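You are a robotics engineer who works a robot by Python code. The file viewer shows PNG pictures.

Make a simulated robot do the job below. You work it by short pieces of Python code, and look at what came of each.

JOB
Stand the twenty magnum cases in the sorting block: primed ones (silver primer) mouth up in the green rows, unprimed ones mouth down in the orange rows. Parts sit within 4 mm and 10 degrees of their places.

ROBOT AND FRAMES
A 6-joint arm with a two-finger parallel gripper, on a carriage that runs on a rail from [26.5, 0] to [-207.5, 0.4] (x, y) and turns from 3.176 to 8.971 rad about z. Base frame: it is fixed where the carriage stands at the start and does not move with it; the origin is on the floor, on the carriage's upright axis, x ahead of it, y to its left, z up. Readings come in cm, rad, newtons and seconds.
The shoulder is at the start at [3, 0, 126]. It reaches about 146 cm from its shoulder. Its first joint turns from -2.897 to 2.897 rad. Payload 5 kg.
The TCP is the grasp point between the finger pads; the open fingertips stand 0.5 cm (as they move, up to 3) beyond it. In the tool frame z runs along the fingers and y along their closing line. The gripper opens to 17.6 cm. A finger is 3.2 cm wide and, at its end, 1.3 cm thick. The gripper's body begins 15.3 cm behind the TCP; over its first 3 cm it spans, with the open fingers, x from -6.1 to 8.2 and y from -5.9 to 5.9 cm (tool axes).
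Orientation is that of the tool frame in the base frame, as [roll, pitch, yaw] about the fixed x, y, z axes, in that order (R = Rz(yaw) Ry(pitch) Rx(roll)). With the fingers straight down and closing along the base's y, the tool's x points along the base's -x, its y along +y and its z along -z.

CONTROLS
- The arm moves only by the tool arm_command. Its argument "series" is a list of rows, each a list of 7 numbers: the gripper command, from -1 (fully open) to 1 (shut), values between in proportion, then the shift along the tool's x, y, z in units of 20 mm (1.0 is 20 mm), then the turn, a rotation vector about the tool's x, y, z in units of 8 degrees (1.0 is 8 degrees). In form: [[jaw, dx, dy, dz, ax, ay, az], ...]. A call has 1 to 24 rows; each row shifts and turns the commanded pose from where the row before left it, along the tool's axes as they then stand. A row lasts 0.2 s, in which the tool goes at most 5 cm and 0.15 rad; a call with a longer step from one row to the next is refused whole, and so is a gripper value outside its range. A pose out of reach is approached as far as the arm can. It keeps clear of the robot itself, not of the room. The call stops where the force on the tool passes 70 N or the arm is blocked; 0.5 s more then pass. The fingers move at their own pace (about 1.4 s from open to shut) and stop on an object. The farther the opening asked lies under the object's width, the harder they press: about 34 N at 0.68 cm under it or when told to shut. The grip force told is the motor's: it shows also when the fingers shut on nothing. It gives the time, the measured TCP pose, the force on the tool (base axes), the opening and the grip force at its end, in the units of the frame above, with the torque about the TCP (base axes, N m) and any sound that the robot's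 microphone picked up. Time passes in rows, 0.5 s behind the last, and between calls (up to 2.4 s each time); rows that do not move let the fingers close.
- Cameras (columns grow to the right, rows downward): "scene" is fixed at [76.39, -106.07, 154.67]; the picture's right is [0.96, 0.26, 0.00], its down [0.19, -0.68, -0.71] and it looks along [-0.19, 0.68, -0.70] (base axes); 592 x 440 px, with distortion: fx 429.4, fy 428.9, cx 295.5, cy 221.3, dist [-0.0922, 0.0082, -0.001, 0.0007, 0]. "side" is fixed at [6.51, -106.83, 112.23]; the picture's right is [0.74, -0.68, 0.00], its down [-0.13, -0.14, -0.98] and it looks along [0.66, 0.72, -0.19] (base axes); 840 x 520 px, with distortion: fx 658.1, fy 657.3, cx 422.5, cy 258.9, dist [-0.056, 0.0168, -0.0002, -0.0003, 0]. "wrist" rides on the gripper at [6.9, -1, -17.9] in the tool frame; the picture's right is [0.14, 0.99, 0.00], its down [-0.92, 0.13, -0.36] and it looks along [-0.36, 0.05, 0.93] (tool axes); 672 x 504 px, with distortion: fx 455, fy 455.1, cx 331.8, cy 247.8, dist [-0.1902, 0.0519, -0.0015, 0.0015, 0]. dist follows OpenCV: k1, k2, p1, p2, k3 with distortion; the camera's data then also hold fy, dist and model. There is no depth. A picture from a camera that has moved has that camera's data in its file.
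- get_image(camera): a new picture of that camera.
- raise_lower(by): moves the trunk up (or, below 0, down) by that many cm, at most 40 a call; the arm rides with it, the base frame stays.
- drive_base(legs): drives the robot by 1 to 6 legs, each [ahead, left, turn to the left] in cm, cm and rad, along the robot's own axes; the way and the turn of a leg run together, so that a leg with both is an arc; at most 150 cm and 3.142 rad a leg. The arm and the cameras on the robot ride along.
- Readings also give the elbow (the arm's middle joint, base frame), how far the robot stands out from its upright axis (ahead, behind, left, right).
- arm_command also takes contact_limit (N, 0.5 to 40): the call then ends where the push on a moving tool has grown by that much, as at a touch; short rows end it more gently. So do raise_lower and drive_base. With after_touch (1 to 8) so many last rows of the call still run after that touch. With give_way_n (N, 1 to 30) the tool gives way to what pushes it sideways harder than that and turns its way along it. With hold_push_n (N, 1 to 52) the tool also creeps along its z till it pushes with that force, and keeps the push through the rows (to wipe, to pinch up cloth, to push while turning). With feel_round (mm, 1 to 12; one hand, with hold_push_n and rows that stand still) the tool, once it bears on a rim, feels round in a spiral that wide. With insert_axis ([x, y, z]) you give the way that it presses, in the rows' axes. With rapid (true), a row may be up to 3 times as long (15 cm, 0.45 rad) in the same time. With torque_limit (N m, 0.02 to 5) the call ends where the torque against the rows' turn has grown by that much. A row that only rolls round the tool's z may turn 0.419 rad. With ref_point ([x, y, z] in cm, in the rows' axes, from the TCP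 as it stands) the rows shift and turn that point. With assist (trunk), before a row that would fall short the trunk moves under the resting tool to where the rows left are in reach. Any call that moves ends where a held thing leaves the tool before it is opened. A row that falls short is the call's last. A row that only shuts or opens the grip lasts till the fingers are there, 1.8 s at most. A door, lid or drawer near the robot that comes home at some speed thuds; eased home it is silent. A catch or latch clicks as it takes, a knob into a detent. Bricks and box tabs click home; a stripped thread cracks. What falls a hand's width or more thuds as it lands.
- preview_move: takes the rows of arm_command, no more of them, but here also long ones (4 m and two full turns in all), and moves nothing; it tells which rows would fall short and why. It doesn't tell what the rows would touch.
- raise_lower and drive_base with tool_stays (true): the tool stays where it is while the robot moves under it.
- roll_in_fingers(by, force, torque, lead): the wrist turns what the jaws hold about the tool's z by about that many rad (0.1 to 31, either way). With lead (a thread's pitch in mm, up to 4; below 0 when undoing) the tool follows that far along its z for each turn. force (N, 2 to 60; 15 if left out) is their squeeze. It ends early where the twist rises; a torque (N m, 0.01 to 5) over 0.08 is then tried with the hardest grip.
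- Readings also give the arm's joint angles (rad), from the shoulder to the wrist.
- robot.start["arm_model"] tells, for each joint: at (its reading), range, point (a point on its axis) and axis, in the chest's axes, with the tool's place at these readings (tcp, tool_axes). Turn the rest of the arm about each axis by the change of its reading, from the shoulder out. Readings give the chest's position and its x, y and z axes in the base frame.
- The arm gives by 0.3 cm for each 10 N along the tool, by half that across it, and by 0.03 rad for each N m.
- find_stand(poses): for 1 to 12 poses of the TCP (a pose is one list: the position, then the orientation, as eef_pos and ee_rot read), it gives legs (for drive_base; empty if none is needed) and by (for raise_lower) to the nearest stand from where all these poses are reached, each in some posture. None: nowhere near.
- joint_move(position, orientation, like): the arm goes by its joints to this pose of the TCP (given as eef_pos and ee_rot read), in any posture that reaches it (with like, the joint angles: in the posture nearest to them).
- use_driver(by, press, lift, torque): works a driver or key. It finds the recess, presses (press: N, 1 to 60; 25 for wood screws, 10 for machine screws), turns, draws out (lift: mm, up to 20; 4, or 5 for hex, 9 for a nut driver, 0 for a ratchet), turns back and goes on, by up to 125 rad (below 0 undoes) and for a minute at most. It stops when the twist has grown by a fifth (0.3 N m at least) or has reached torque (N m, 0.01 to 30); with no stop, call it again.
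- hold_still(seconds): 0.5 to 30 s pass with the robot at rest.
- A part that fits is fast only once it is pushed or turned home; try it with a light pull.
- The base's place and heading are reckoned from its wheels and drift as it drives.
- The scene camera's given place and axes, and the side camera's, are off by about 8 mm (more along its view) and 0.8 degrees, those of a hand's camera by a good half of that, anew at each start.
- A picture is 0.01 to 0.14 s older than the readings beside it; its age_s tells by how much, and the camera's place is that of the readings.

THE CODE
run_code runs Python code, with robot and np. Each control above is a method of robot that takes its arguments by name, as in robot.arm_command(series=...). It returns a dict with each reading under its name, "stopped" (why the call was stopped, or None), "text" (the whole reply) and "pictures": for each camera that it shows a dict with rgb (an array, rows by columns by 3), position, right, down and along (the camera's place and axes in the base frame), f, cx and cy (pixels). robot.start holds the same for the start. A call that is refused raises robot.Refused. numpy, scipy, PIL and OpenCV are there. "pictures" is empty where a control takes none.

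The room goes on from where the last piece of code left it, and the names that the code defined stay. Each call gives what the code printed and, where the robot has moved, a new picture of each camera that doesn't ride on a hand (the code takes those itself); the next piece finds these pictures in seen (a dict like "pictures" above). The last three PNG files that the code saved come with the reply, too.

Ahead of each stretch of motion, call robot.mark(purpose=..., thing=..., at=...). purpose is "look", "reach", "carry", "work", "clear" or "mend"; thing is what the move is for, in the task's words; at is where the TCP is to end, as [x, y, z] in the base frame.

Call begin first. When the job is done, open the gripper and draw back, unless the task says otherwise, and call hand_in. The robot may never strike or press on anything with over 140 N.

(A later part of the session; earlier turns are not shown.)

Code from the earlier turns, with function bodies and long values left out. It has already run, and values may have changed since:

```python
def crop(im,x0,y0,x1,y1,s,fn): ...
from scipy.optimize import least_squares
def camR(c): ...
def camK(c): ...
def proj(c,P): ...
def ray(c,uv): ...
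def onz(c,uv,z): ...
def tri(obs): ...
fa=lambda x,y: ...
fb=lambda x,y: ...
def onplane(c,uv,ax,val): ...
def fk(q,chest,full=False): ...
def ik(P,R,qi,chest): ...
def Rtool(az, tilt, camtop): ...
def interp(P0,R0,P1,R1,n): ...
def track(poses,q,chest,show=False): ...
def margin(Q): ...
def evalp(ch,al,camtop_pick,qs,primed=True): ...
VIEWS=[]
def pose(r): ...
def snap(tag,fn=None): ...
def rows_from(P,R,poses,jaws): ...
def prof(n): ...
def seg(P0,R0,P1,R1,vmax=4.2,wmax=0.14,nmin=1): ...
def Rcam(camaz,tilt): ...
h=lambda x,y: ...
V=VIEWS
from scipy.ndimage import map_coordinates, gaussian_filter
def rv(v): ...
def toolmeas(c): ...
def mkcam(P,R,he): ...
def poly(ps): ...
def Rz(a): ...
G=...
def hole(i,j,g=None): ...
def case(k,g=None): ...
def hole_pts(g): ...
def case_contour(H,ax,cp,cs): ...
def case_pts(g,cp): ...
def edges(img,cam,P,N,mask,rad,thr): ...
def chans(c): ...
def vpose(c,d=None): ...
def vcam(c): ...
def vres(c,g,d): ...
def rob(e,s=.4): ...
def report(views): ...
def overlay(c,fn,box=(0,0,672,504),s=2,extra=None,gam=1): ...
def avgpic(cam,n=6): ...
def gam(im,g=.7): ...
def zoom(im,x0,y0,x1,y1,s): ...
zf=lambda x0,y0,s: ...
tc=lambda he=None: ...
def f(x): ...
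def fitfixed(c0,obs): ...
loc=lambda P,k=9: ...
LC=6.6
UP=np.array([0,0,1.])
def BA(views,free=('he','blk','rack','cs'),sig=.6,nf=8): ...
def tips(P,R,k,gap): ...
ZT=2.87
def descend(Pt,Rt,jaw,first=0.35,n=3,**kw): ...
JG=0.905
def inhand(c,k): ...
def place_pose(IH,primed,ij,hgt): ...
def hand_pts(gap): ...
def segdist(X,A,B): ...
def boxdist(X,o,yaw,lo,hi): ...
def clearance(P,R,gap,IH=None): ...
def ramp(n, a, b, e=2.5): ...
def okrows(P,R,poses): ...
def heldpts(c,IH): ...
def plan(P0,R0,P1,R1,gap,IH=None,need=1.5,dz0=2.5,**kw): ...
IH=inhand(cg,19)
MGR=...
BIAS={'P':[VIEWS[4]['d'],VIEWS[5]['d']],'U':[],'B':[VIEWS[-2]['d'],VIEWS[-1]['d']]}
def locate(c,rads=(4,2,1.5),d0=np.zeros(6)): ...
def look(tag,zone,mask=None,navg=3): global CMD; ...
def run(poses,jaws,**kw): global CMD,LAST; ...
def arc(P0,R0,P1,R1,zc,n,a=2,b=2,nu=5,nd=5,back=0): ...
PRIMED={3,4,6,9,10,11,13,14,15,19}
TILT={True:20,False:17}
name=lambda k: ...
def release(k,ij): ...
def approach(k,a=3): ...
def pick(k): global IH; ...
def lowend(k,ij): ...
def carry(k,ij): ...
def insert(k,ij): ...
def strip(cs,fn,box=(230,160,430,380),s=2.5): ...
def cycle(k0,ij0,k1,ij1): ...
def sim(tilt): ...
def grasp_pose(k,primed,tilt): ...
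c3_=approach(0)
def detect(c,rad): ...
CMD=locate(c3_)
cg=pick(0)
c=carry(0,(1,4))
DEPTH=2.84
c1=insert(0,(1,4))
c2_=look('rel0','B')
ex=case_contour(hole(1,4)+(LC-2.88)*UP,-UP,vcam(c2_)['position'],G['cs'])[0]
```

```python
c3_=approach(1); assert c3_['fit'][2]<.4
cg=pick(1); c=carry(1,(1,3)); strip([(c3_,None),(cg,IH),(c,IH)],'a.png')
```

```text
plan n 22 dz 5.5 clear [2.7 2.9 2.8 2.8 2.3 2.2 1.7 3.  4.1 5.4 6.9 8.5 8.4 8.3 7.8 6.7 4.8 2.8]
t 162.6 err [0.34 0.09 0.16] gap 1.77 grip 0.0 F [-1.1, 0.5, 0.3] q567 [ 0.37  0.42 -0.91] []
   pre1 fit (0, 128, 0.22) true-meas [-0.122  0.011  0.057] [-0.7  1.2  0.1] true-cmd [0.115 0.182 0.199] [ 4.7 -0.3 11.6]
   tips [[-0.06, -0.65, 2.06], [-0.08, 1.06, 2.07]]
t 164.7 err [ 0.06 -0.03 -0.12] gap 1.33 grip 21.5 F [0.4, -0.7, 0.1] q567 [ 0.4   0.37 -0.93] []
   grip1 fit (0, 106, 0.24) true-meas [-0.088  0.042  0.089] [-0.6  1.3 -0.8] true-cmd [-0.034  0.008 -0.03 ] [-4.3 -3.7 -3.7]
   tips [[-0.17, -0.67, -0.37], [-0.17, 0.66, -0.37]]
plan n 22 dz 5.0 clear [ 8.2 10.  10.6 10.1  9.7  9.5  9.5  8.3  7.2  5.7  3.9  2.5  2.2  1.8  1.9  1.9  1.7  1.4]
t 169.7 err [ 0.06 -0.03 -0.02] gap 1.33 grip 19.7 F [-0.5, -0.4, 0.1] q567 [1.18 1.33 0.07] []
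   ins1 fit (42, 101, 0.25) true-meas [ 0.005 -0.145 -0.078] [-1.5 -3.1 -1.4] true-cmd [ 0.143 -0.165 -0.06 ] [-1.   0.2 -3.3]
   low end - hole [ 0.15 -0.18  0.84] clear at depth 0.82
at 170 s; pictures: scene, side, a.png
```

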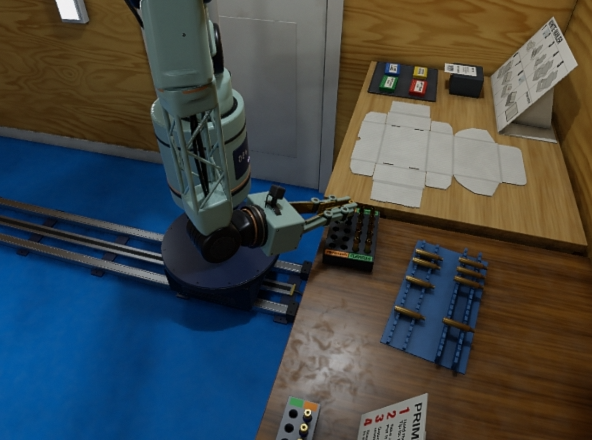

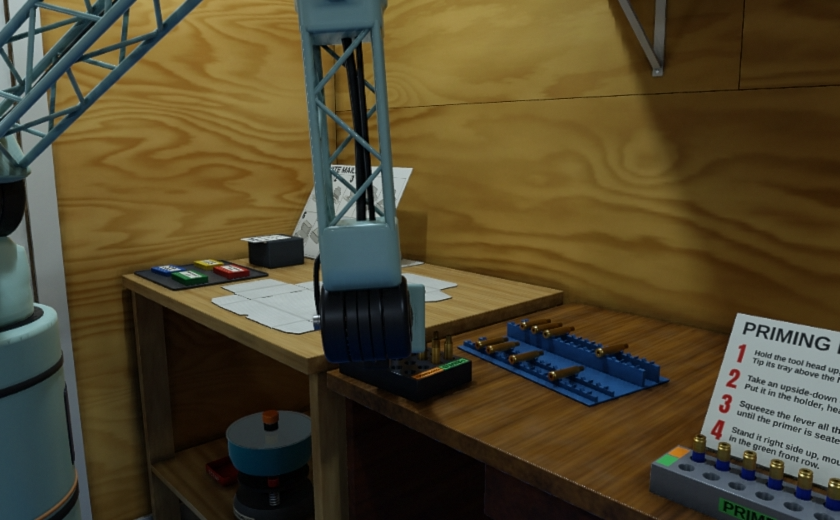

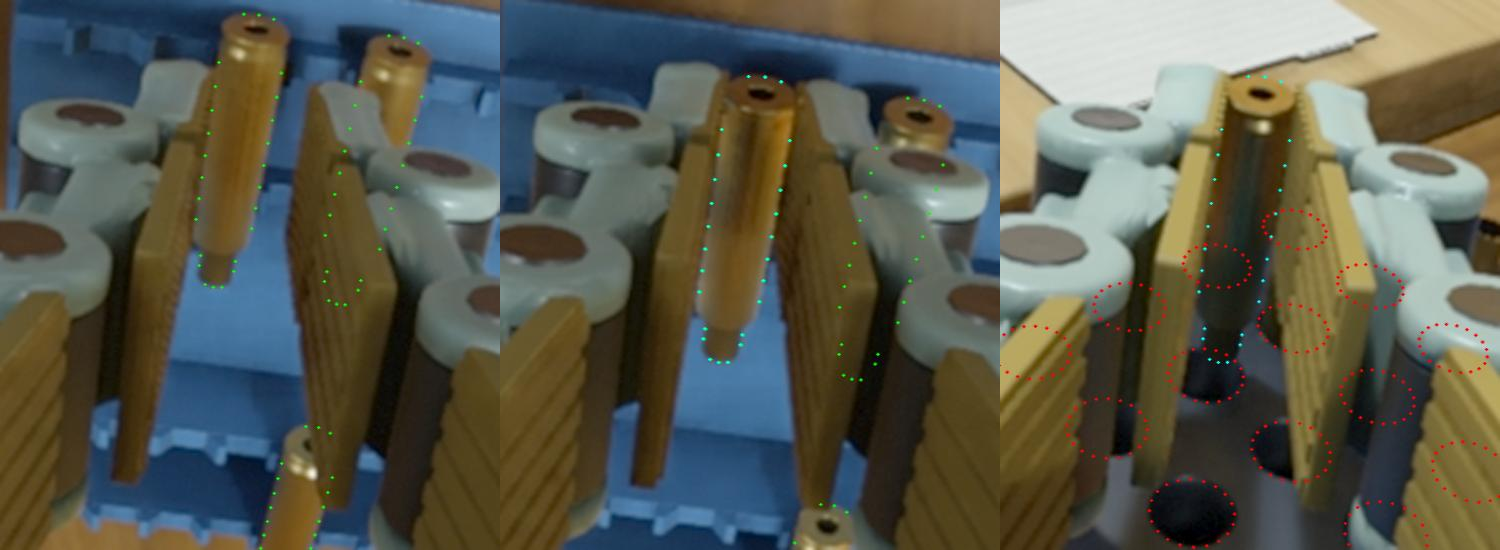

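```python
cycle(1,(1,3),2,(1,2))
```

```text
t 172.0 err [0.06 0.12 0.2 ] gap 1.33 grip 21.1 F [-0.4, 0.3, 0.9] q567 [1.19 1.31 0.02] []
   in1 fit (6, 78, 0.24) true-meas [-0.125 -0.043 -0.145] [-0.8 -2.1 -1.8] true-cmd [-0.077  0.101  0.047] [-1.6  1.  -3.4]
   low end - hole [-0.08  0.08 -2.8 ]
t 172.5 err [0.14 0.01 0.16] gap 2.25 grip 0.4 F [-0.7, 0.2, 0.1] q567 [1.19 1.31 0.02] ['mean force: [0.17, 0.32, -0.04]']
   rel1 fit (14, 78, 0.26) true-meas [-0.113 -0.06  -0.14 ] [-0.7 -1.8 -2.4] true-cmd [ 0.006 -0.021  0.004] [-0.5  0.8  1. ]
plan n 22 dz 5.5 clear [2.7 2.8 2.9 2.7 2.4 1.9 2.  3.2 4.1 5.  6.3 7.8 8.5 8.2 7.9 6.7 4.8 2.9]
t 177.4 err [ 0.17  0.16 -0.06] gap 1.76 grip 0.0 F [-0.1, 0.3, 0.2] q567 [ 0.38  0.38 -0.89] []
   pre2 fit (0, 116, 0.2) true-meas [-0.038  0.013  0.082] [-0.7  1.1  0.1] true-cmd [0.085 0.158 0.025] [ 3.7 -2.2  6.9]
   tips [[-0.08, -0.68, 1.89], [-0.1, 1.04, 1.89]]
t 179.5 err [ 0.02 -0.09 -0.05] gap 1.37 grip 21.8 F [0.9, 0.7, 0.0] q567 [ 0.38  0.36 -0.88] []
   grip2 fit (0, 110, 0.21) true-meas [-0.074  0.007  0.041] [-1.2  1.3 -0.2] true-cmd [-0.044 -0.014  0.053] [ 1.6  6.2 -2.8]
   tips [[-0.21, -0.7, -0.28], [-0.21, 0.67, -0.28]]
plan n 22 dz 5.0 clear [ 7.8  9.6 10.5 11.1 10.7 10.1  9.1  8.1  7.3  6.   4.4  3.   2.2  1.8  1.7  1.9  1.6  1.4]
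t 184.6 err [ 0.14 -0.06 -0.2 ] gap 1.33 grip 21.8 F [-0.8, -0.3, 0.4] q567 [1.15 1.36 0.1 ] []
   ins2 fit (34, 103, 0.28) true-meas [-0.051 -0.078 -0.064] [-1.4 -2.6 -2.1] true-cmd [-0.017 -0.1   -0.294] [-2.5 -4.   0.4]
   low end - hole [ 0.01 -0.11  0.61] clear at depth 0.86
at 185 s; pictures: scene, side, a.png
```

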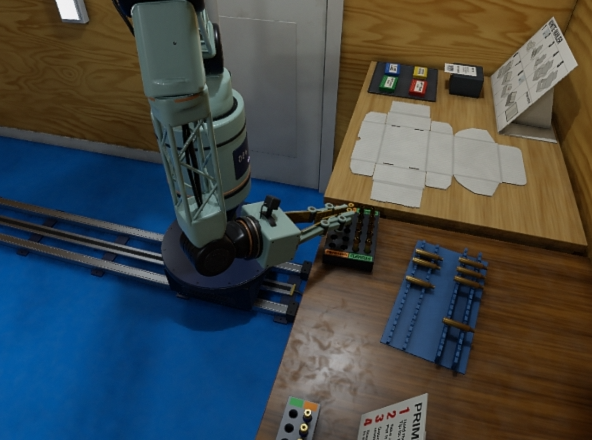

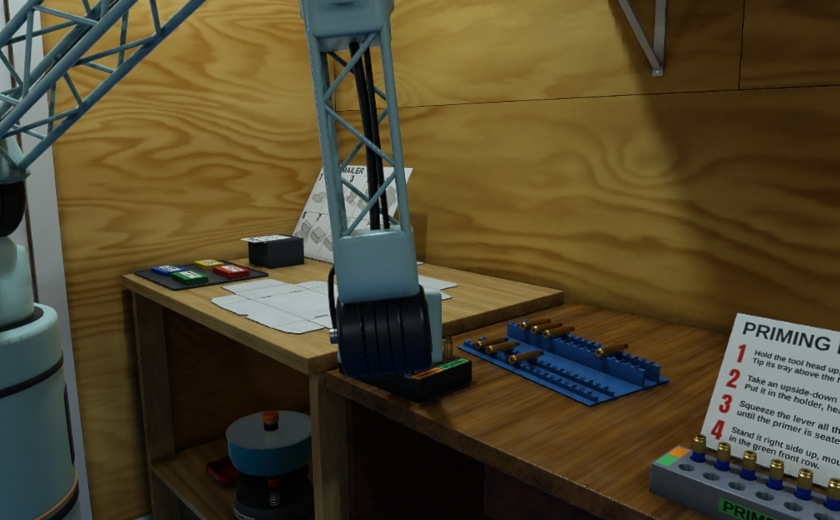

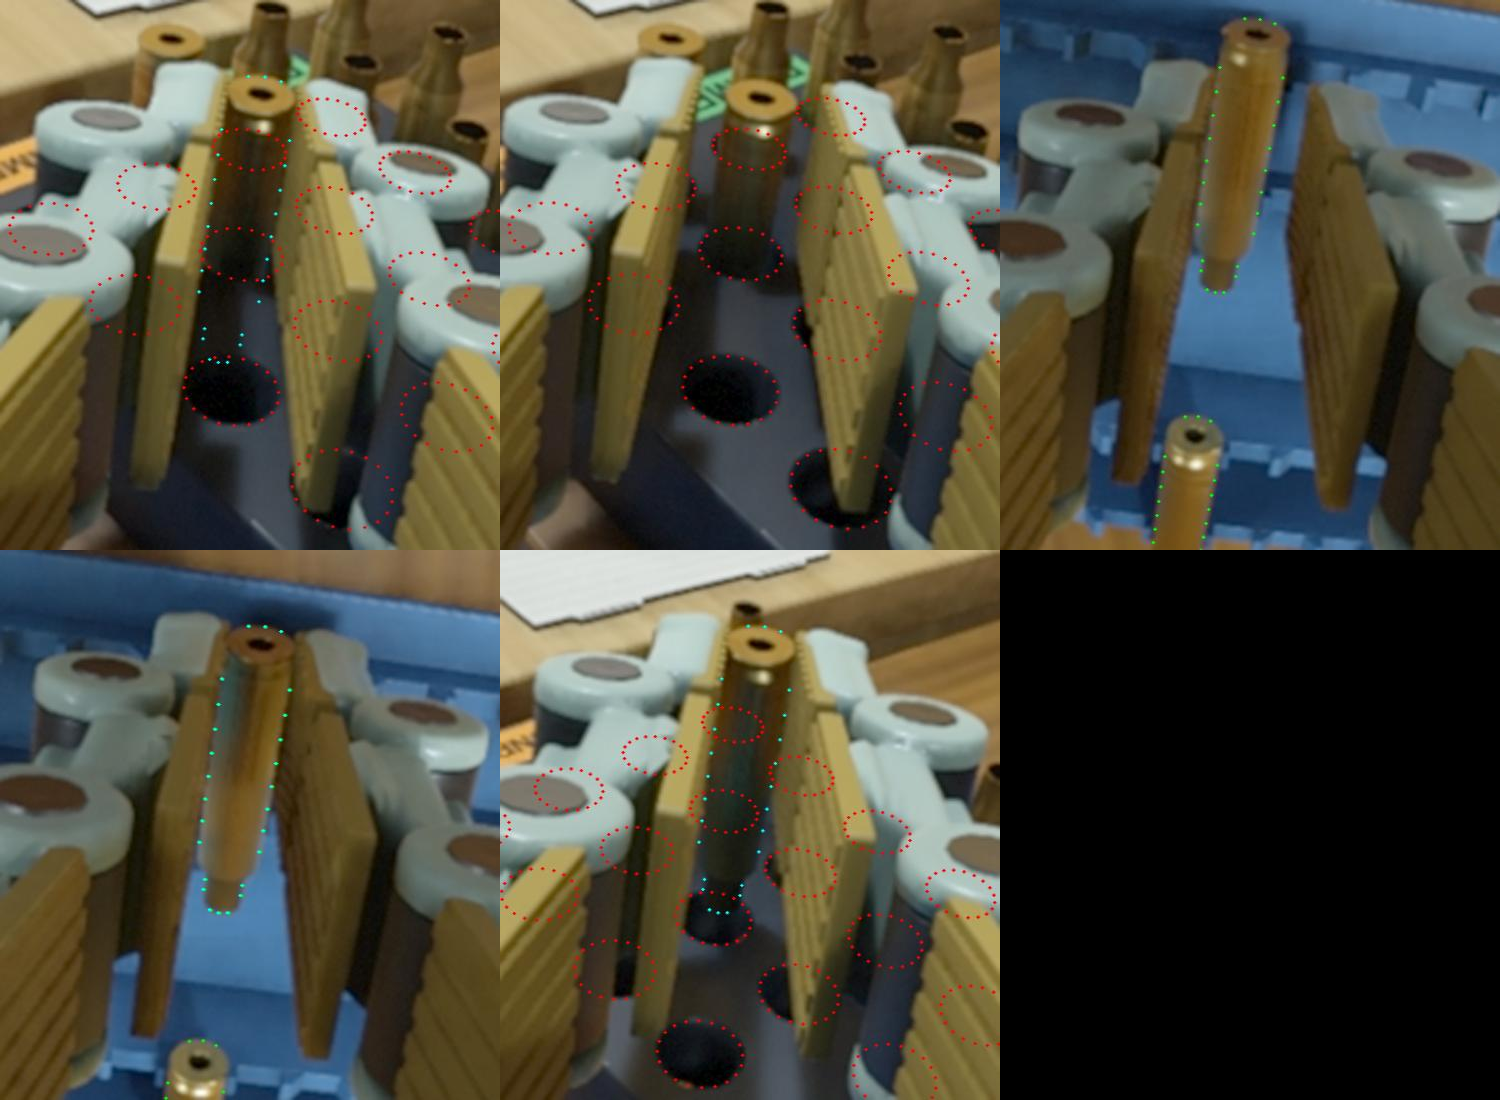

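```python
FF=np.array([.04,-.035,0])
def insert(k,ij):
    pr=k in PRIMED; z0=lowend(k,ij)[2]
    zs=[max(z0-.4,.2),-.2,-.7,-1.15,-1.6,-2.05,-DEPTH+.4,-DEPTH+.12,-DEPTH]
    r=run([(P+FF,R) for P,R in [place_pose(IH,pr,ij,z) for z in zs]],JG,contact_limit=3.5)
    c=look('in%d'%k,'B',MGR); e=lowend(k,ij); print('   low end - hole',e.round(2)); assert e[2]<-2.55; return c
cycle(2,(1,2),12,(1,1))
```

```text
t 186.7 err [0.15 0.13 0.08] gap 1.33 grip 21.5 F [0.6, 0.6, 0.9] q567 [1.16 1.34 0.06] []
   in2 fit (20, 97, 0.22) true-meas [-0.105 -0.079 -0.098] [-1.3 -1.7 -3.6] true-cmd [-0.033  0.028 -0.006] [-3.5 -3.9  0.9]
   low end - hole [ 0.03 -0.03 -2.85]
t 187.5 err [0.18 0.1  0.09] gap 2.25 grip 0.1 F [-0.7, -1.0, 0.7] q567 [1.16 1.34 0.06] ['mean force: [0.18, -0.01, -0.05]']
   rel2 fit (24, 99, 0.26) true-meas [-0.086 -0.105 -0.078] [-1.1 -2.1 -4.2] true-cmd [ 0.008 -0.019  0.021] [-1.1  1.   0.9]
plan n 22 dz 5.5 clear [2.7 2.7 2.9 2.3 1.8 2.7 3.8 5.  6.6 8.6 8.4 8.6 8.1 7.1 6.5 5.6 4.1 2.6]
t 192.3 err [ 0.19 -0.05 -0.21] gap 1.72 grip 0.0 F [-1.0, -0.3, 0.2] q567 [ 0.23  0.54 -0.66] []
   pre12 fit (0, 93, 0.19) true-meas [-0.104 -0.07   0.053] [-0.8  1.4 -0.6] true-cmd [ 0.038 -0.008 -0.077] [ 3.7  8.6 -2.8]
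   tips [[-0.14, -0.85, 1.79], [-0.14, 0.87, 1.8]]
t 194.1 err [ 0.05 -0.03 -0.07] gap 1.33 grip 22.7 F [-0.3, -0.3, -0.3] q567 [ 0.26  0.49 -0.69] []
   grip12 fit (0, 64, 0.2) true-meas [-0.085 -0.026  0.041] [-0.6  1.5 -0.8] true-cmd [-0.017  0.047 -0.018] [-1.7 -1.8 -2.9]
   tips [[-0.17, -0.62, -0.35], [-0.17, 0.71, -0.36]]
plan n 22 dz 5.5 clear [ 8.4  9.9 10.2  9.8  9.6  9.8 10.4 10.1  9.7  8.8  7.7  5.8  4.   2.8  2.1  2.1  1.7  1.5]
t 199.0 err [ 0.   -0.21 -0.1 ] gap 1.33 grip 22.5 F [0.7, 0.2, -1.0] q567 [1.12 1.39 0.15] []
   ins12 fit (27, 105, 0.24) true-meas [-0.138 -0.018 -0.142] [-1.3 -1.  -3.4] true-cmd [-0.172 -0.208 -0.133] [ 3.8 -6.4  3.2]
   low end - hole [-0.14 -0.18  0.79] clear at depth 0.82
at 199 s; pictures: scene, side, a.png
```

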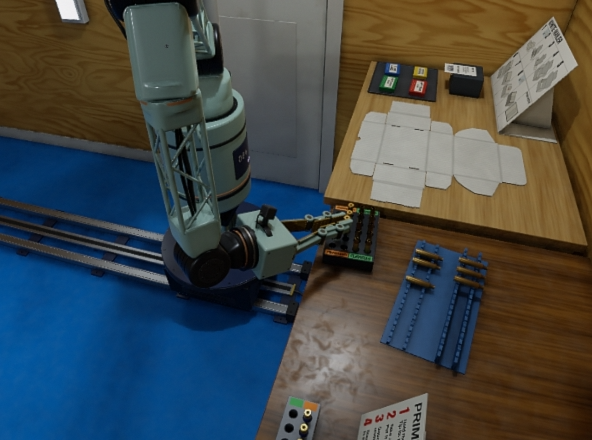

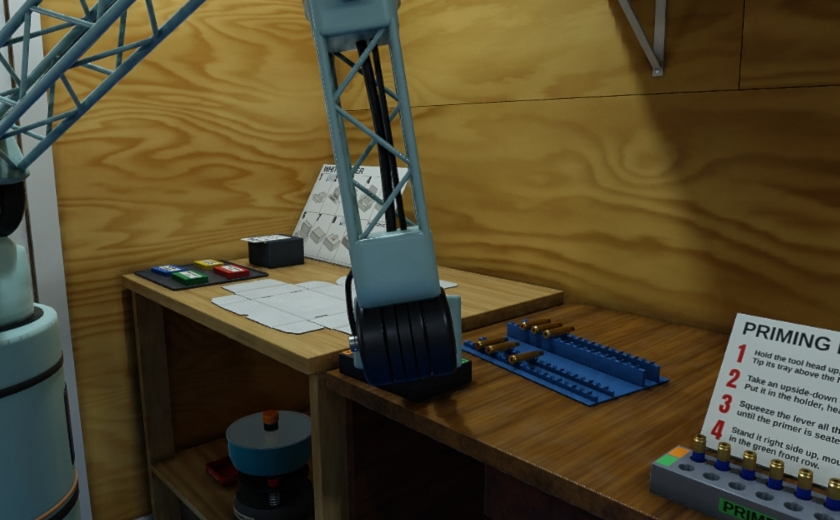

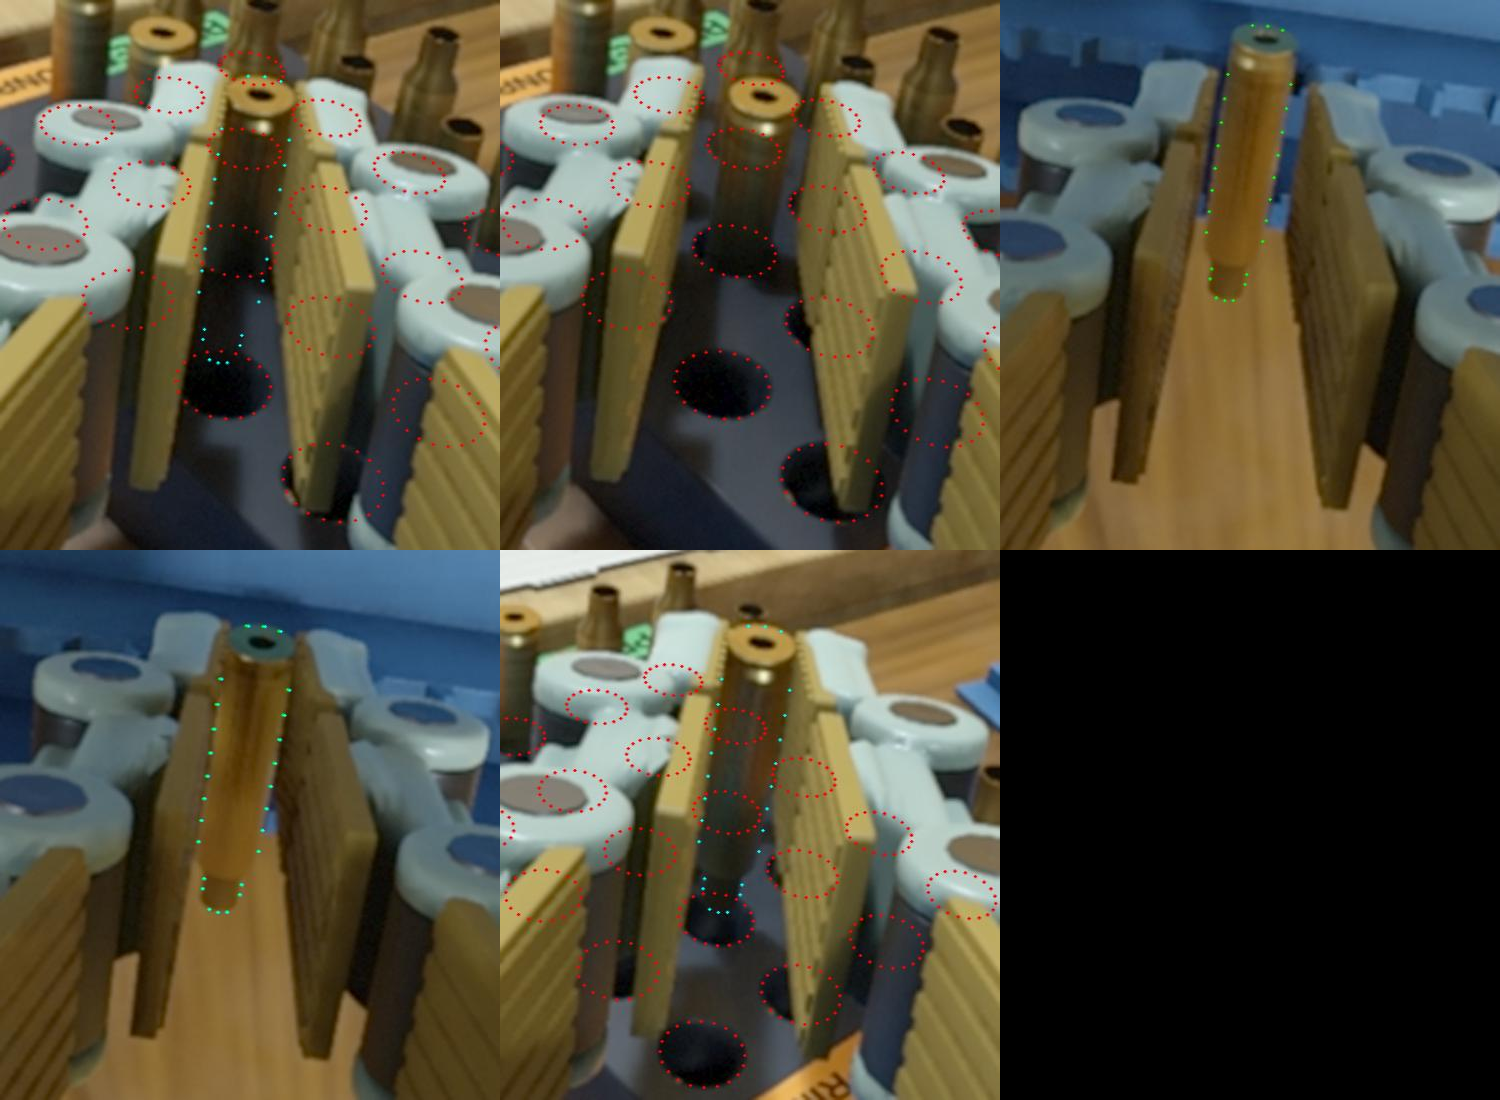

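```python
def insert(k,ij):
    pr=k in PRIMED; e0=lowend(k,ij); z0=e0[2]; FF=0.2*e0*[1,1,0]
    zs=[max(z0-.4,.2),-.2,-.7,-1.15,-1.6,-2.05,-DEPTH+.4,-DEPTH+.12,-DEPTH]
    r=run([(P+FF,R) for P,R in [place_pose(IH,pr,ij,z) for z in zs]],JG,contact_limit=3.5)
    c=look('in%d'%k,'B',MGR); e=lowend(k,ij); print('   low end - hole',e.round(2)); assert e[2]<-2.55; return c
cycle(12,(1,1),5,(1,0))
```

```text
t 201.1 err [ 0.17 -0.04 -0.03] gap 1.33 grip 22.1 F [0.6, 0.3, -0.4] q567 [1.14 1.35 0.11] []
   in12 fit (31, 102, 0.25) true-meas [-0.107 -0.003  0.014] [-1.1 -1.8 -3.8] true-cmd [ 0.112 -0.004 -0.014] [-4.8 -1.6 -5.8]
   low end - hole [ 0.11 -0.08 -2.86]
t 201.9 err [ 0.01 -0.03 -0.03] gap 2.24 grip 0.1 F [0.1, -1.2, 0.2] q567 [1.13 1.35 0.12] ['mean force: [-0.3, 0.3, -0.27]']
   rel12 fit (30, 104, 0.26) true-meas [-0.037 -0.013 -0.077] [-1.4 -1.6 -3.6] true-cmd [-0.062  0.003 -0.01 ] [3.  5.  3.8]
plan n 22 dz 5.5 clear [2.6 2.4 2.2 2.3 2.  1.7 2.4 2.8 3.2 3.5 4.1 5.  6.2 7.5 8.  6.7 4.8 2.9]
t 206.8 err [-0.07  0.05  0.1 ] gap 1.77 grip 0.1 F [-0.3, -0.3, 0.7] q567 [ 0.38  0.3  -0.78] []
   pre5 fit (0, 48, 0.17) true-meas [-0.004  0.034  0.081] [-0.8  0.9  0.1] true-cmd [0.03  0.086 0.154] [-0.5  0.6  5.9]
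   tips [[-0.13, -0.78, 2.02], [-0.14, 0.94, 2.02]]
t 209.3 err [ 0.02  0.07 -0.2 ] gap 1.3 grip 19.6 F [-0.2, -0.3, 0.2] q567 [ 0.42  0.27 -0.82] []
   grip5 fit (0, 39, 0.17) true-meas [-0.06  -0.008  0.145] [-0.6  0.8 -0.3] true-cmd [-0.003  0.102 -0.058] [ 0.7  0.7 -5.2]
   tips [[-0.18, -0.54, -0.39], [-0.17, 0.76, -0.39]]
plan n 22 dz 5.0 clear [ 8.3 10.2 10.6  9.6  8.7  7.9  7.4  7.   6.7  5.9  4.9  3.9  3.3  2.6  2.1  1.8  1.6  1.4]
t 214.1 err [ 0.01 -0.17 -0.18] gap 1.3 grip 19.7 F [-0.1, -0.6, -0.8] q567 [1.1 1.4 0.2] []
   ins5 fit (27, 88, 0.21) true-meas [-0.067 -0.076 -0.075] [-1.3 -1.6 -2.9] true-cmd [-0.033 -0.201 -0.209] [-3.  -0.8  2.2]
   low end - hole [-0.03 -0.21  0.69] clear at depth 0.82
at 214 s; pictures: scene, side, a.png
```

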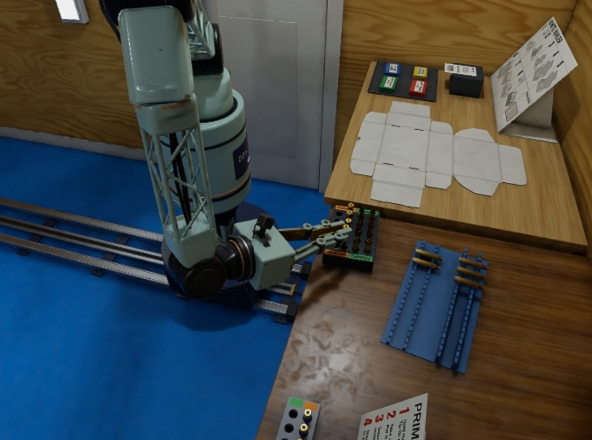

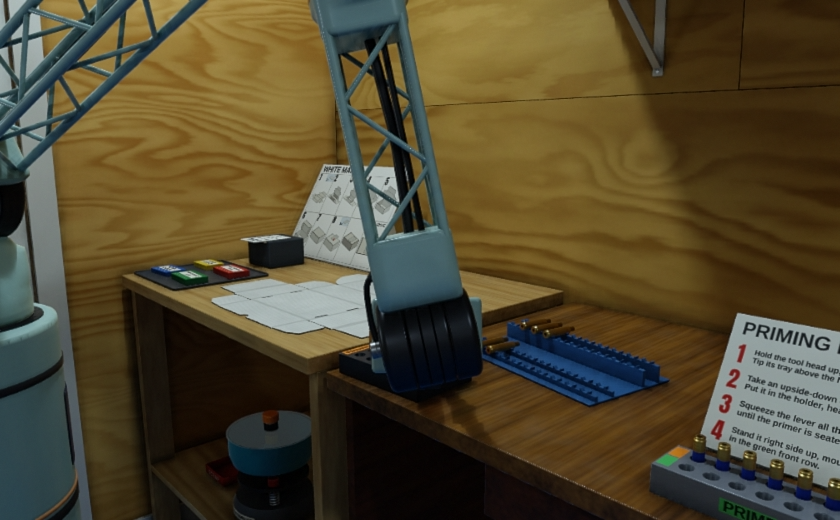

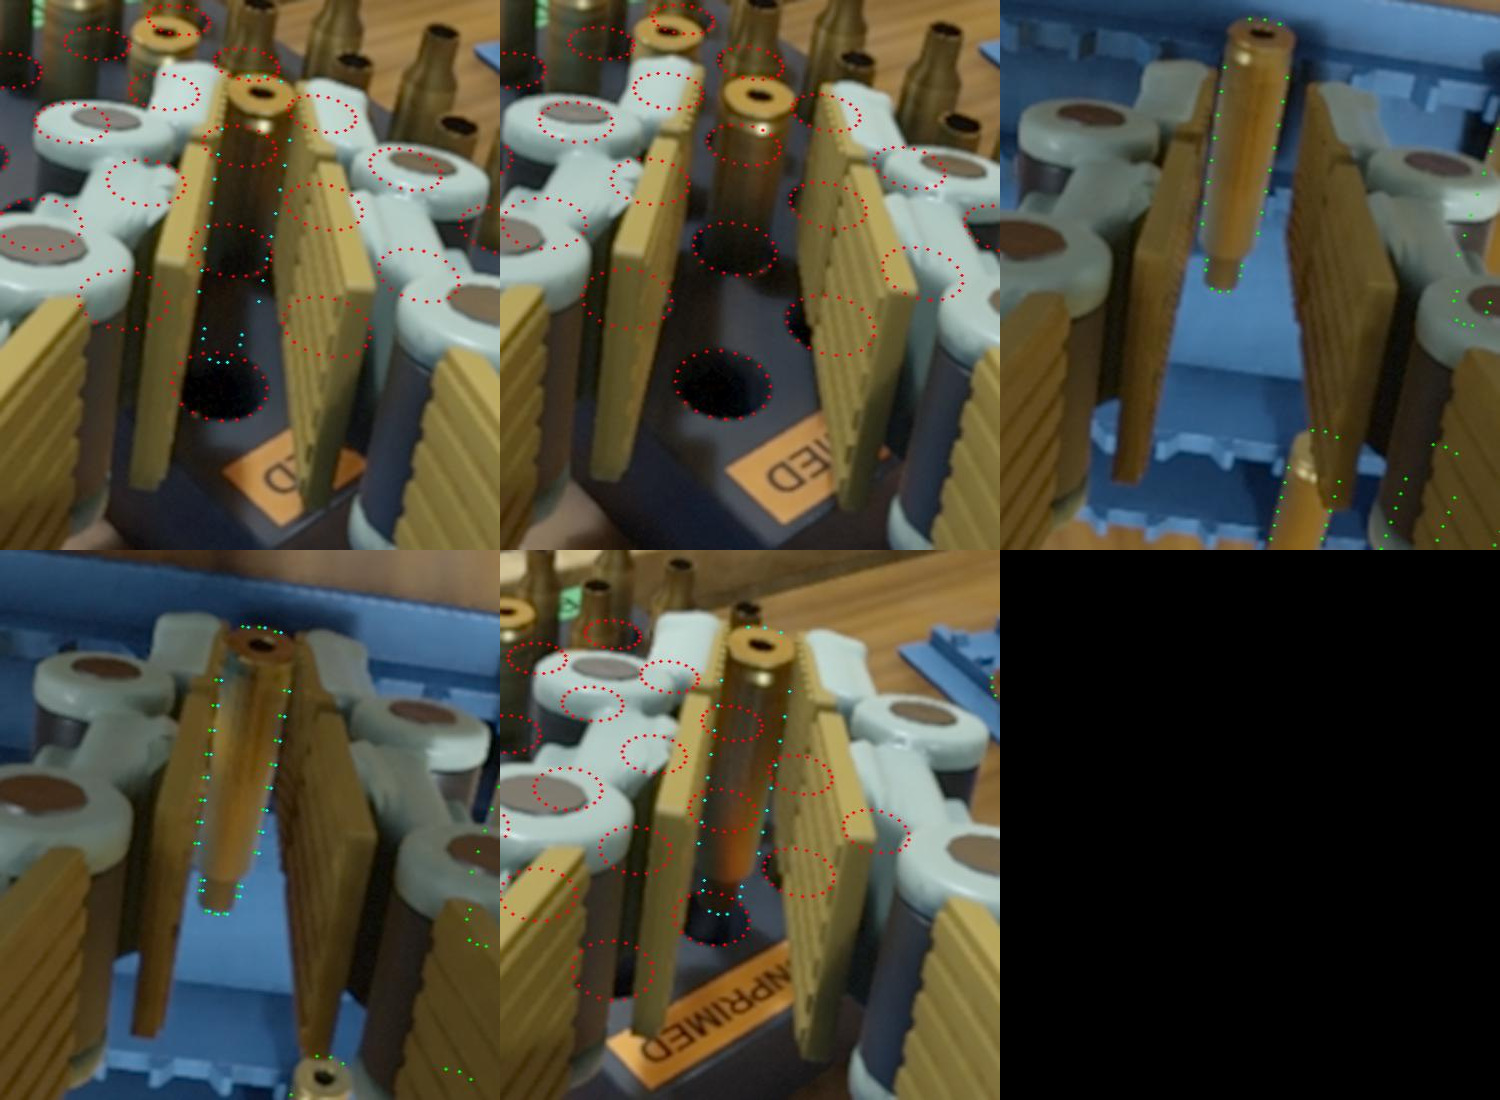

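```python
Rb=Rz(G['blk'][3]); Bo=hole(0,0)
print((onz(vcam(V[1]),[h(729,362),h(757,343),h(893,516),h(869,537),h(1015,137),h(1040,120),h(1165,320),h(1142,336)],Bo[2])-Bo)@Rb)
print(loc(onz(vcam(V[2]),[h(863,64),h(747,722),h(1273,139)],G['rack'][5]-1.62),0))
def lines(par):
    xa,xb,y1,y2,y3,y4,px,py,pz=par; P=[];N=[]
    for ya,yb in ((y1,y2),(y3,y4)):
        xs=np.r_[np.linspace(xa+.3,3.9,9),np.linspace(4.5,xb-.3,9)]
        for y,sg in ((ya,1),(yb,-1)):
            P+=[[x,y,0] for x in xs]; N+=[[0,sg,0]]*len(xs)
        for x,sg in ((xa,1),(xb,-1)):
            P+=[[x,y,0] for y in np.linspace(ya+.25,yb-.25,4)]; N+=[[sg,0,0]]*4
    P=Bo+np.array(P)@Rb.T; N=np.array(N,float)@Rb.T
    Rk_=Rz(G['rack'][2]); o=case(0)[0]
    P2=[[px,y,pz] for y in np.arange(-1.5,29,.7)]+[[x,py,pz] for x in np.arange(0,9.5,.7)]; N2=[[1,0,0]]*44+[[0,-1,0]]*14
    return P,N,o+np.array(P2)@Rk_.T,np.array(N2,float)@Rk_.T
def detl(c,par,rad):
    f=c['rgb'].astype(float); mx=gaussian_filter(f[...,1],.6); ci=gaussian_filter(f[...,2]-f[...,0],.6); cam=vcam(c); P,N,P2,N2=lines(par)
    i,uv,n=edges(mx,cam,P,N,c['mask'],rad,9); k=np.ones(len(i),bool)
    for f_ in c['filled']:
        o=hole(*divmod(f_,5)); a,b=proj(cam,[o,o+3.8*UP]); t=np.clip((uv-a)@(b-a)/((b-a)@(b-a)),0,1)
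        k&=np.linalg.norm(uv-a-t[:,None]*(b-a),axis=1)>0.85*455/np.linalg.norm(o-cam['position'])+2
    i2,uv2,n2=edges(ci,cam,P2,N2,c['mask'],rad,9)
    return np.r_[i[k],i2+len(P)],np.vstack([uv[k],uv2]),np.vstack([n[k],n2])
def allP(par):
    P,N,P2,N2=lines(par); return np.vstack([P,P2])
use=[v for v in VIEWS if v['tag'] in ('v1','v2','v3') or v['tag'][:3]=='ins' or v['tag'] in ('pre0','pre1','pre2','grip0','grip1','grip2')]
LP=np.array([-1.15,9.55,-2.6,-1.4,12.6,13.8,-.5,29.25,-1.62])
for rad in (5,2.5,1.5):
    E=[detl(v,LP,rad) for v in use]; cams=[vcam(v) for v in use]
    def f(par):
        A=allP(par); return np.concatenate([rob(((proj(cm,A[i])-uv)*n).sum(1),.3*rad) for cm,(i,uv,n) in zip(cams,E) if len(i)])
    s=least_squares(f,LP); LP=s.x; print(LP,len(s.fun),np.median(np.abs(s.fun)))
overlay(VIEWS[-1],'a.png',extra=[(allP(LP),(255,255,0))],gam=.7)
```

```text
[[-1.276 -3.029  0.   ]
 [-1.166 -1.518  0.   ]
 [ 9.656 -1.539  0.   ]
 [ 9.818 -3.079  0.   ]
 [-1.333 12.805  0.   ]
 [-1.254 14.121  0.   ]
 [ 9.875 14.191  0.   ]
 [ 9.817 12.874  0.   ]]
[[-0.454 29.21  -1.62 ]
 [-0.311 -2.319 -1.62 ]
 [17.003 29.286 -1.62 ]]
[-1.273  9.704 -2.522 -1.515 12.722 14.187 -0.515 29.387 -1.643] 1493 0.1841773620373818
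[-1.297  9.711 -2.521 -1.515 12.73  14.204 -0.509 29.407 -1.649] 1494 0.15827871386458758
[-1.299  9.71  -2.52  -1.514 12.731 14.21  -0.505 29.42  -1.654] 1453 0.14922572918270227
at 214 s; pictures: a.png
```

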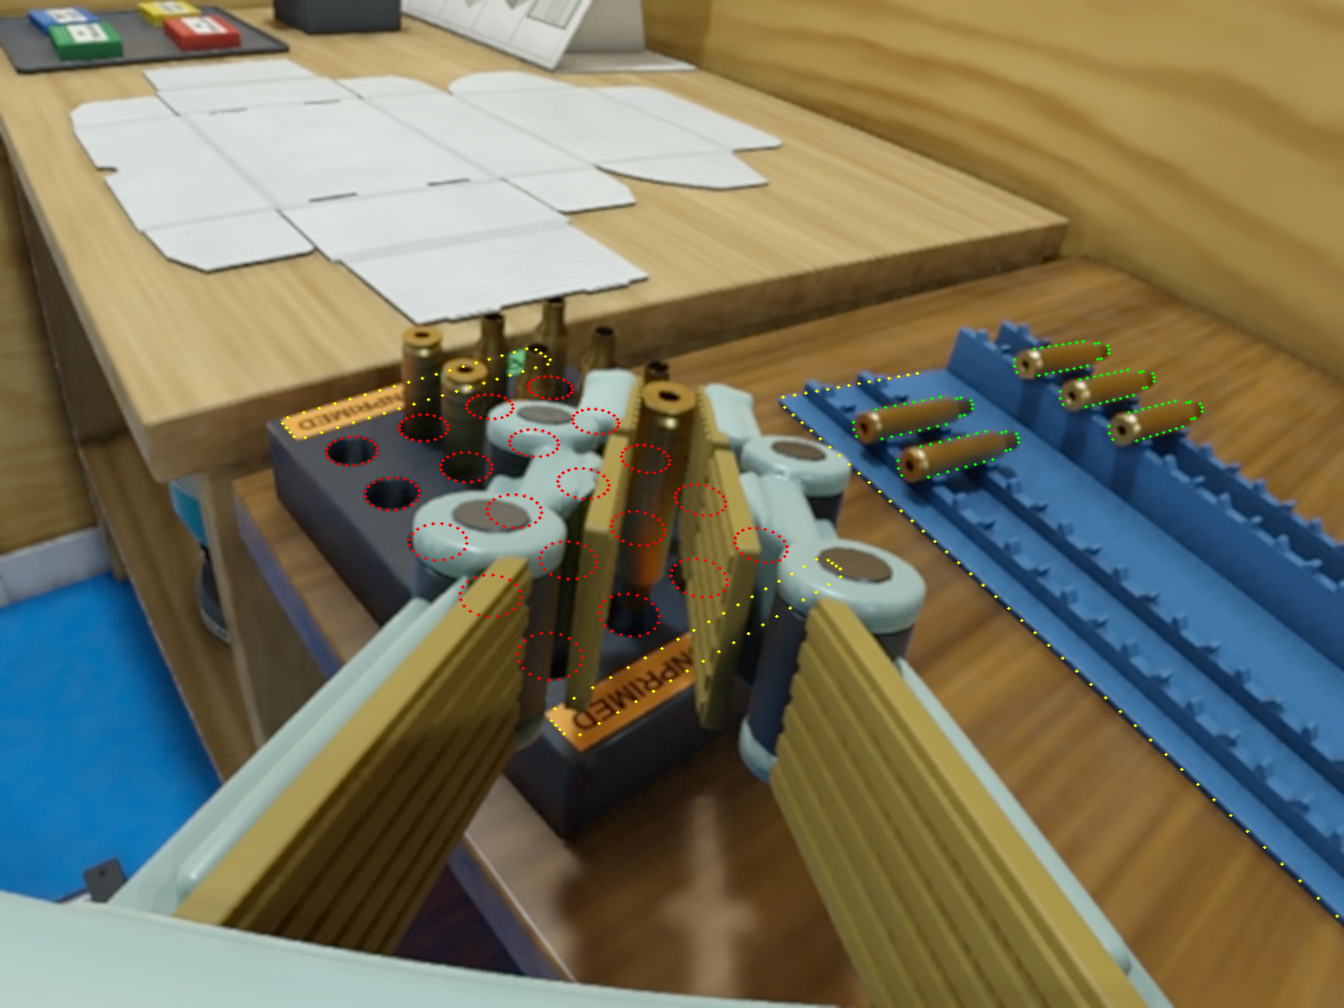

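```python
LP[2]=-3.02
for rad in (2,1.5):
    E=[detl(v,LP,rad) for v in use]
    s=least_squares(f,LP); LP=s.x; print(LP,len(s.fun),np.median(np.abs(s.fun)))
assert abs(LP[2]+3)<.06
LPTS=allP(LP)
def locate(c,rads=(4,2,1.5),d0=np.zeros(6)):
    for rad in rads:
        detect(c,rad); HP=hole_pts(G)[0][c['eh'][0]]; CP=case_pts(G,vcam(c)['position'])[0][c['ec'][0]]; li,lu,ln=detl(c,LP,min(rad,2.5))
        PP=np.vstack([HP,CP,LPTS[li]]); uv=np.vstack([c['eh'][1],c['ec'][1],lu]); n=np.vstack([c['eh'][2],c['ec'][2],ln])
        if len(PP)==0: return vpose(c)
        s=least_squares(lambda d:np.r_[rob(((proj(mkcam(*vpose(c,d),G['he']),PP)-uv)*n).sum(1),.25*rad)/.6,(d-d0)/np.array([.07]*3+[.0015]*3)],c['d'],x_scale=[1,1,1,.03,.03,.03]); c['d']=s.x
    c['fit']=(len(HP),len(CP),len(li),round(float(np.median(np.abs(s.fun[:-6]))*.6),2))
    return vpose(c)
def cycle(k0,ij0,k1,ij1):
    c1=insert(k0,ij0); ih0=IH; release(k0,ij0); c2=look('rel%d'%k0,'B'); c3=approach(k1)
    assert c3['fit'][-1]<.4 and np.abs(c3['d'][:3]).max()<.3
    c4=pick(k1); c5=carry(k1,ij1); strip([(c1,ih0),(c2,None),(c3,None),(c4,IH),(c5,IH)],'a.png')
CMD=locate(VIEWS[-1],d0=np.mean(BIAS['B'],0)); print(VIEWS[-1]['fit'],lowend(5,(1,0)))
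assert np.abs(lowend(5,(1,0))-[-.03,-.21,.69]).max()<.08
cycle(5,(1,0),16,(0,4))
```

```text
[-1.3    9.714 -2.952 -1.514 12.732 14.209 -0.505 29.421 -1.653] 1565 0.16353111567749598
[-1.301  9.711 -2.945 -1.514 12.731 14.21  -0.504 29.422 -1.654] 1567 0.15746884902292527
(27, 88, 68, 0.15) [-0.031 -0.246  0.708]
t 216.2 err [0.19 0.22 0.22] gap 1.3 grip 19.8 F [0.2, 0.3, 0.3] q567 [1.12 1.38 0.16] []
   in5 fit (36, 85, 63, 0.25) true-meas [-0.118 -0.154 -0.132] [-4.  -0.6 -2.1] true-cmd [0.032 0.073 0.07 ] [ 0.7  4.1 -6.5]
   low end - hole [ 0.01  0.02 -2.78]
t 217.1 err [0.16 0.15 0.17] gap 2.23 grip 0.0 F [-0.1, 0.4, 1.0] q567 [1.12 1.38 0.16] ['mean force: [0.19, 0.15, 0.0]']
   rel5 fit (30, 84, 67, 0.25) true-meas [-0.137 -0.112 -0.132] [-3.9 -1.5 -1.9] true-cmd [ 0.003 -0.005  0.02 ] [ 0.3 -4.3  0.4]
plan n 22 dz 5.5 clear [2.6 2.3 2.  2.3 2.6 2.9 3.6 4.6 5.8 7.3 8.4 8.6 8.1 7.4 6.8 5.7 4.1 2.4]
t 222.0 err [0.15 0.16 0.03] gap 1.75 grip 0.1 F [-1.1, 0.1, 0.2] q567 [ 0.22  0.44 -0.53] []
   pre16 fit (0, 51, 12, 0.17) true-meas [-0.048 -0.008  0.137] [ 0.4  1.2 -0.4] true-cmd [0.013 0.201 0.171] [5.4 1.3 0.3]
   tips [[-0.18, -0.64, 2.03], [-0.18, 1.08, 2.04]]
t 224.5 err [-0.03  0.   -0.14] gap 1.39 grip 20.0 F [0.0, 0.3, 0.1] q567 [ 0.22  0.39 -0.54] ['stopped in row 7: the force on the tool changed by as much as was asked; the commanded pose now lies on the ro']
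   at16 fit (0, 45, 12, 0.2) true-meas [-0.127 -0.04   0.17 ] [ 1.   1.5 -0.7] true-cmd [-0.014  0.045  0.126] [ 1.4  0.5 -1.1]
   touched; tips [[-0.2, -0.83, -0.34], [-0.21, 0.89, -0.35]]
t 224.7 err [ 0.01 -0.04 -0.13] gap 1.39 grip 19.4 F [-0.2, -0.3, 0.0] q567 [ 0.22  0.39 -0.54] ['mean force: [0.16, -0.14, 0.06]']
   grip16 fit (0, 42, 12, 0.21) true-meas [-0.122 -0.031  0.15 ] [ 0.8  1.5 -0.4] true-cmd [ 0.005  0.008 -0.02 ] [-0.2 -0.   0.3]
   tips [[-0.2, -0.66, -0.37], [-0.2, 0.73, -0.37]]
plan n 22 dz 5.5 clear [7.9 9.4 9.7 9.3 9.1 9.5 9.7 9.1 7.9 6.5 4.7 3.3 2.5 2.5 2.2 2.1 1.6 1.5]
t 229.6 err [ 0.25 -0.1  -0.21] gap 1.34 grip 19.5 F [-0.5, 0.6, -0.5] q567 [ 1.18  1.31 -0.01] []
   ins16 fit (10, 62, 58, 0.18) true-meas [-0.106 -0.024 -0.148] [-0.5 -2.5 -2.7] true-cmd [ 0.112 -0.015 -0.353] [ 1.5 -4.5 -4.8]
   low end - hole [ 0.15 -0.02  0.56] clear at depth 0.85
at 230 s; pictures: scene, side, a.png
```

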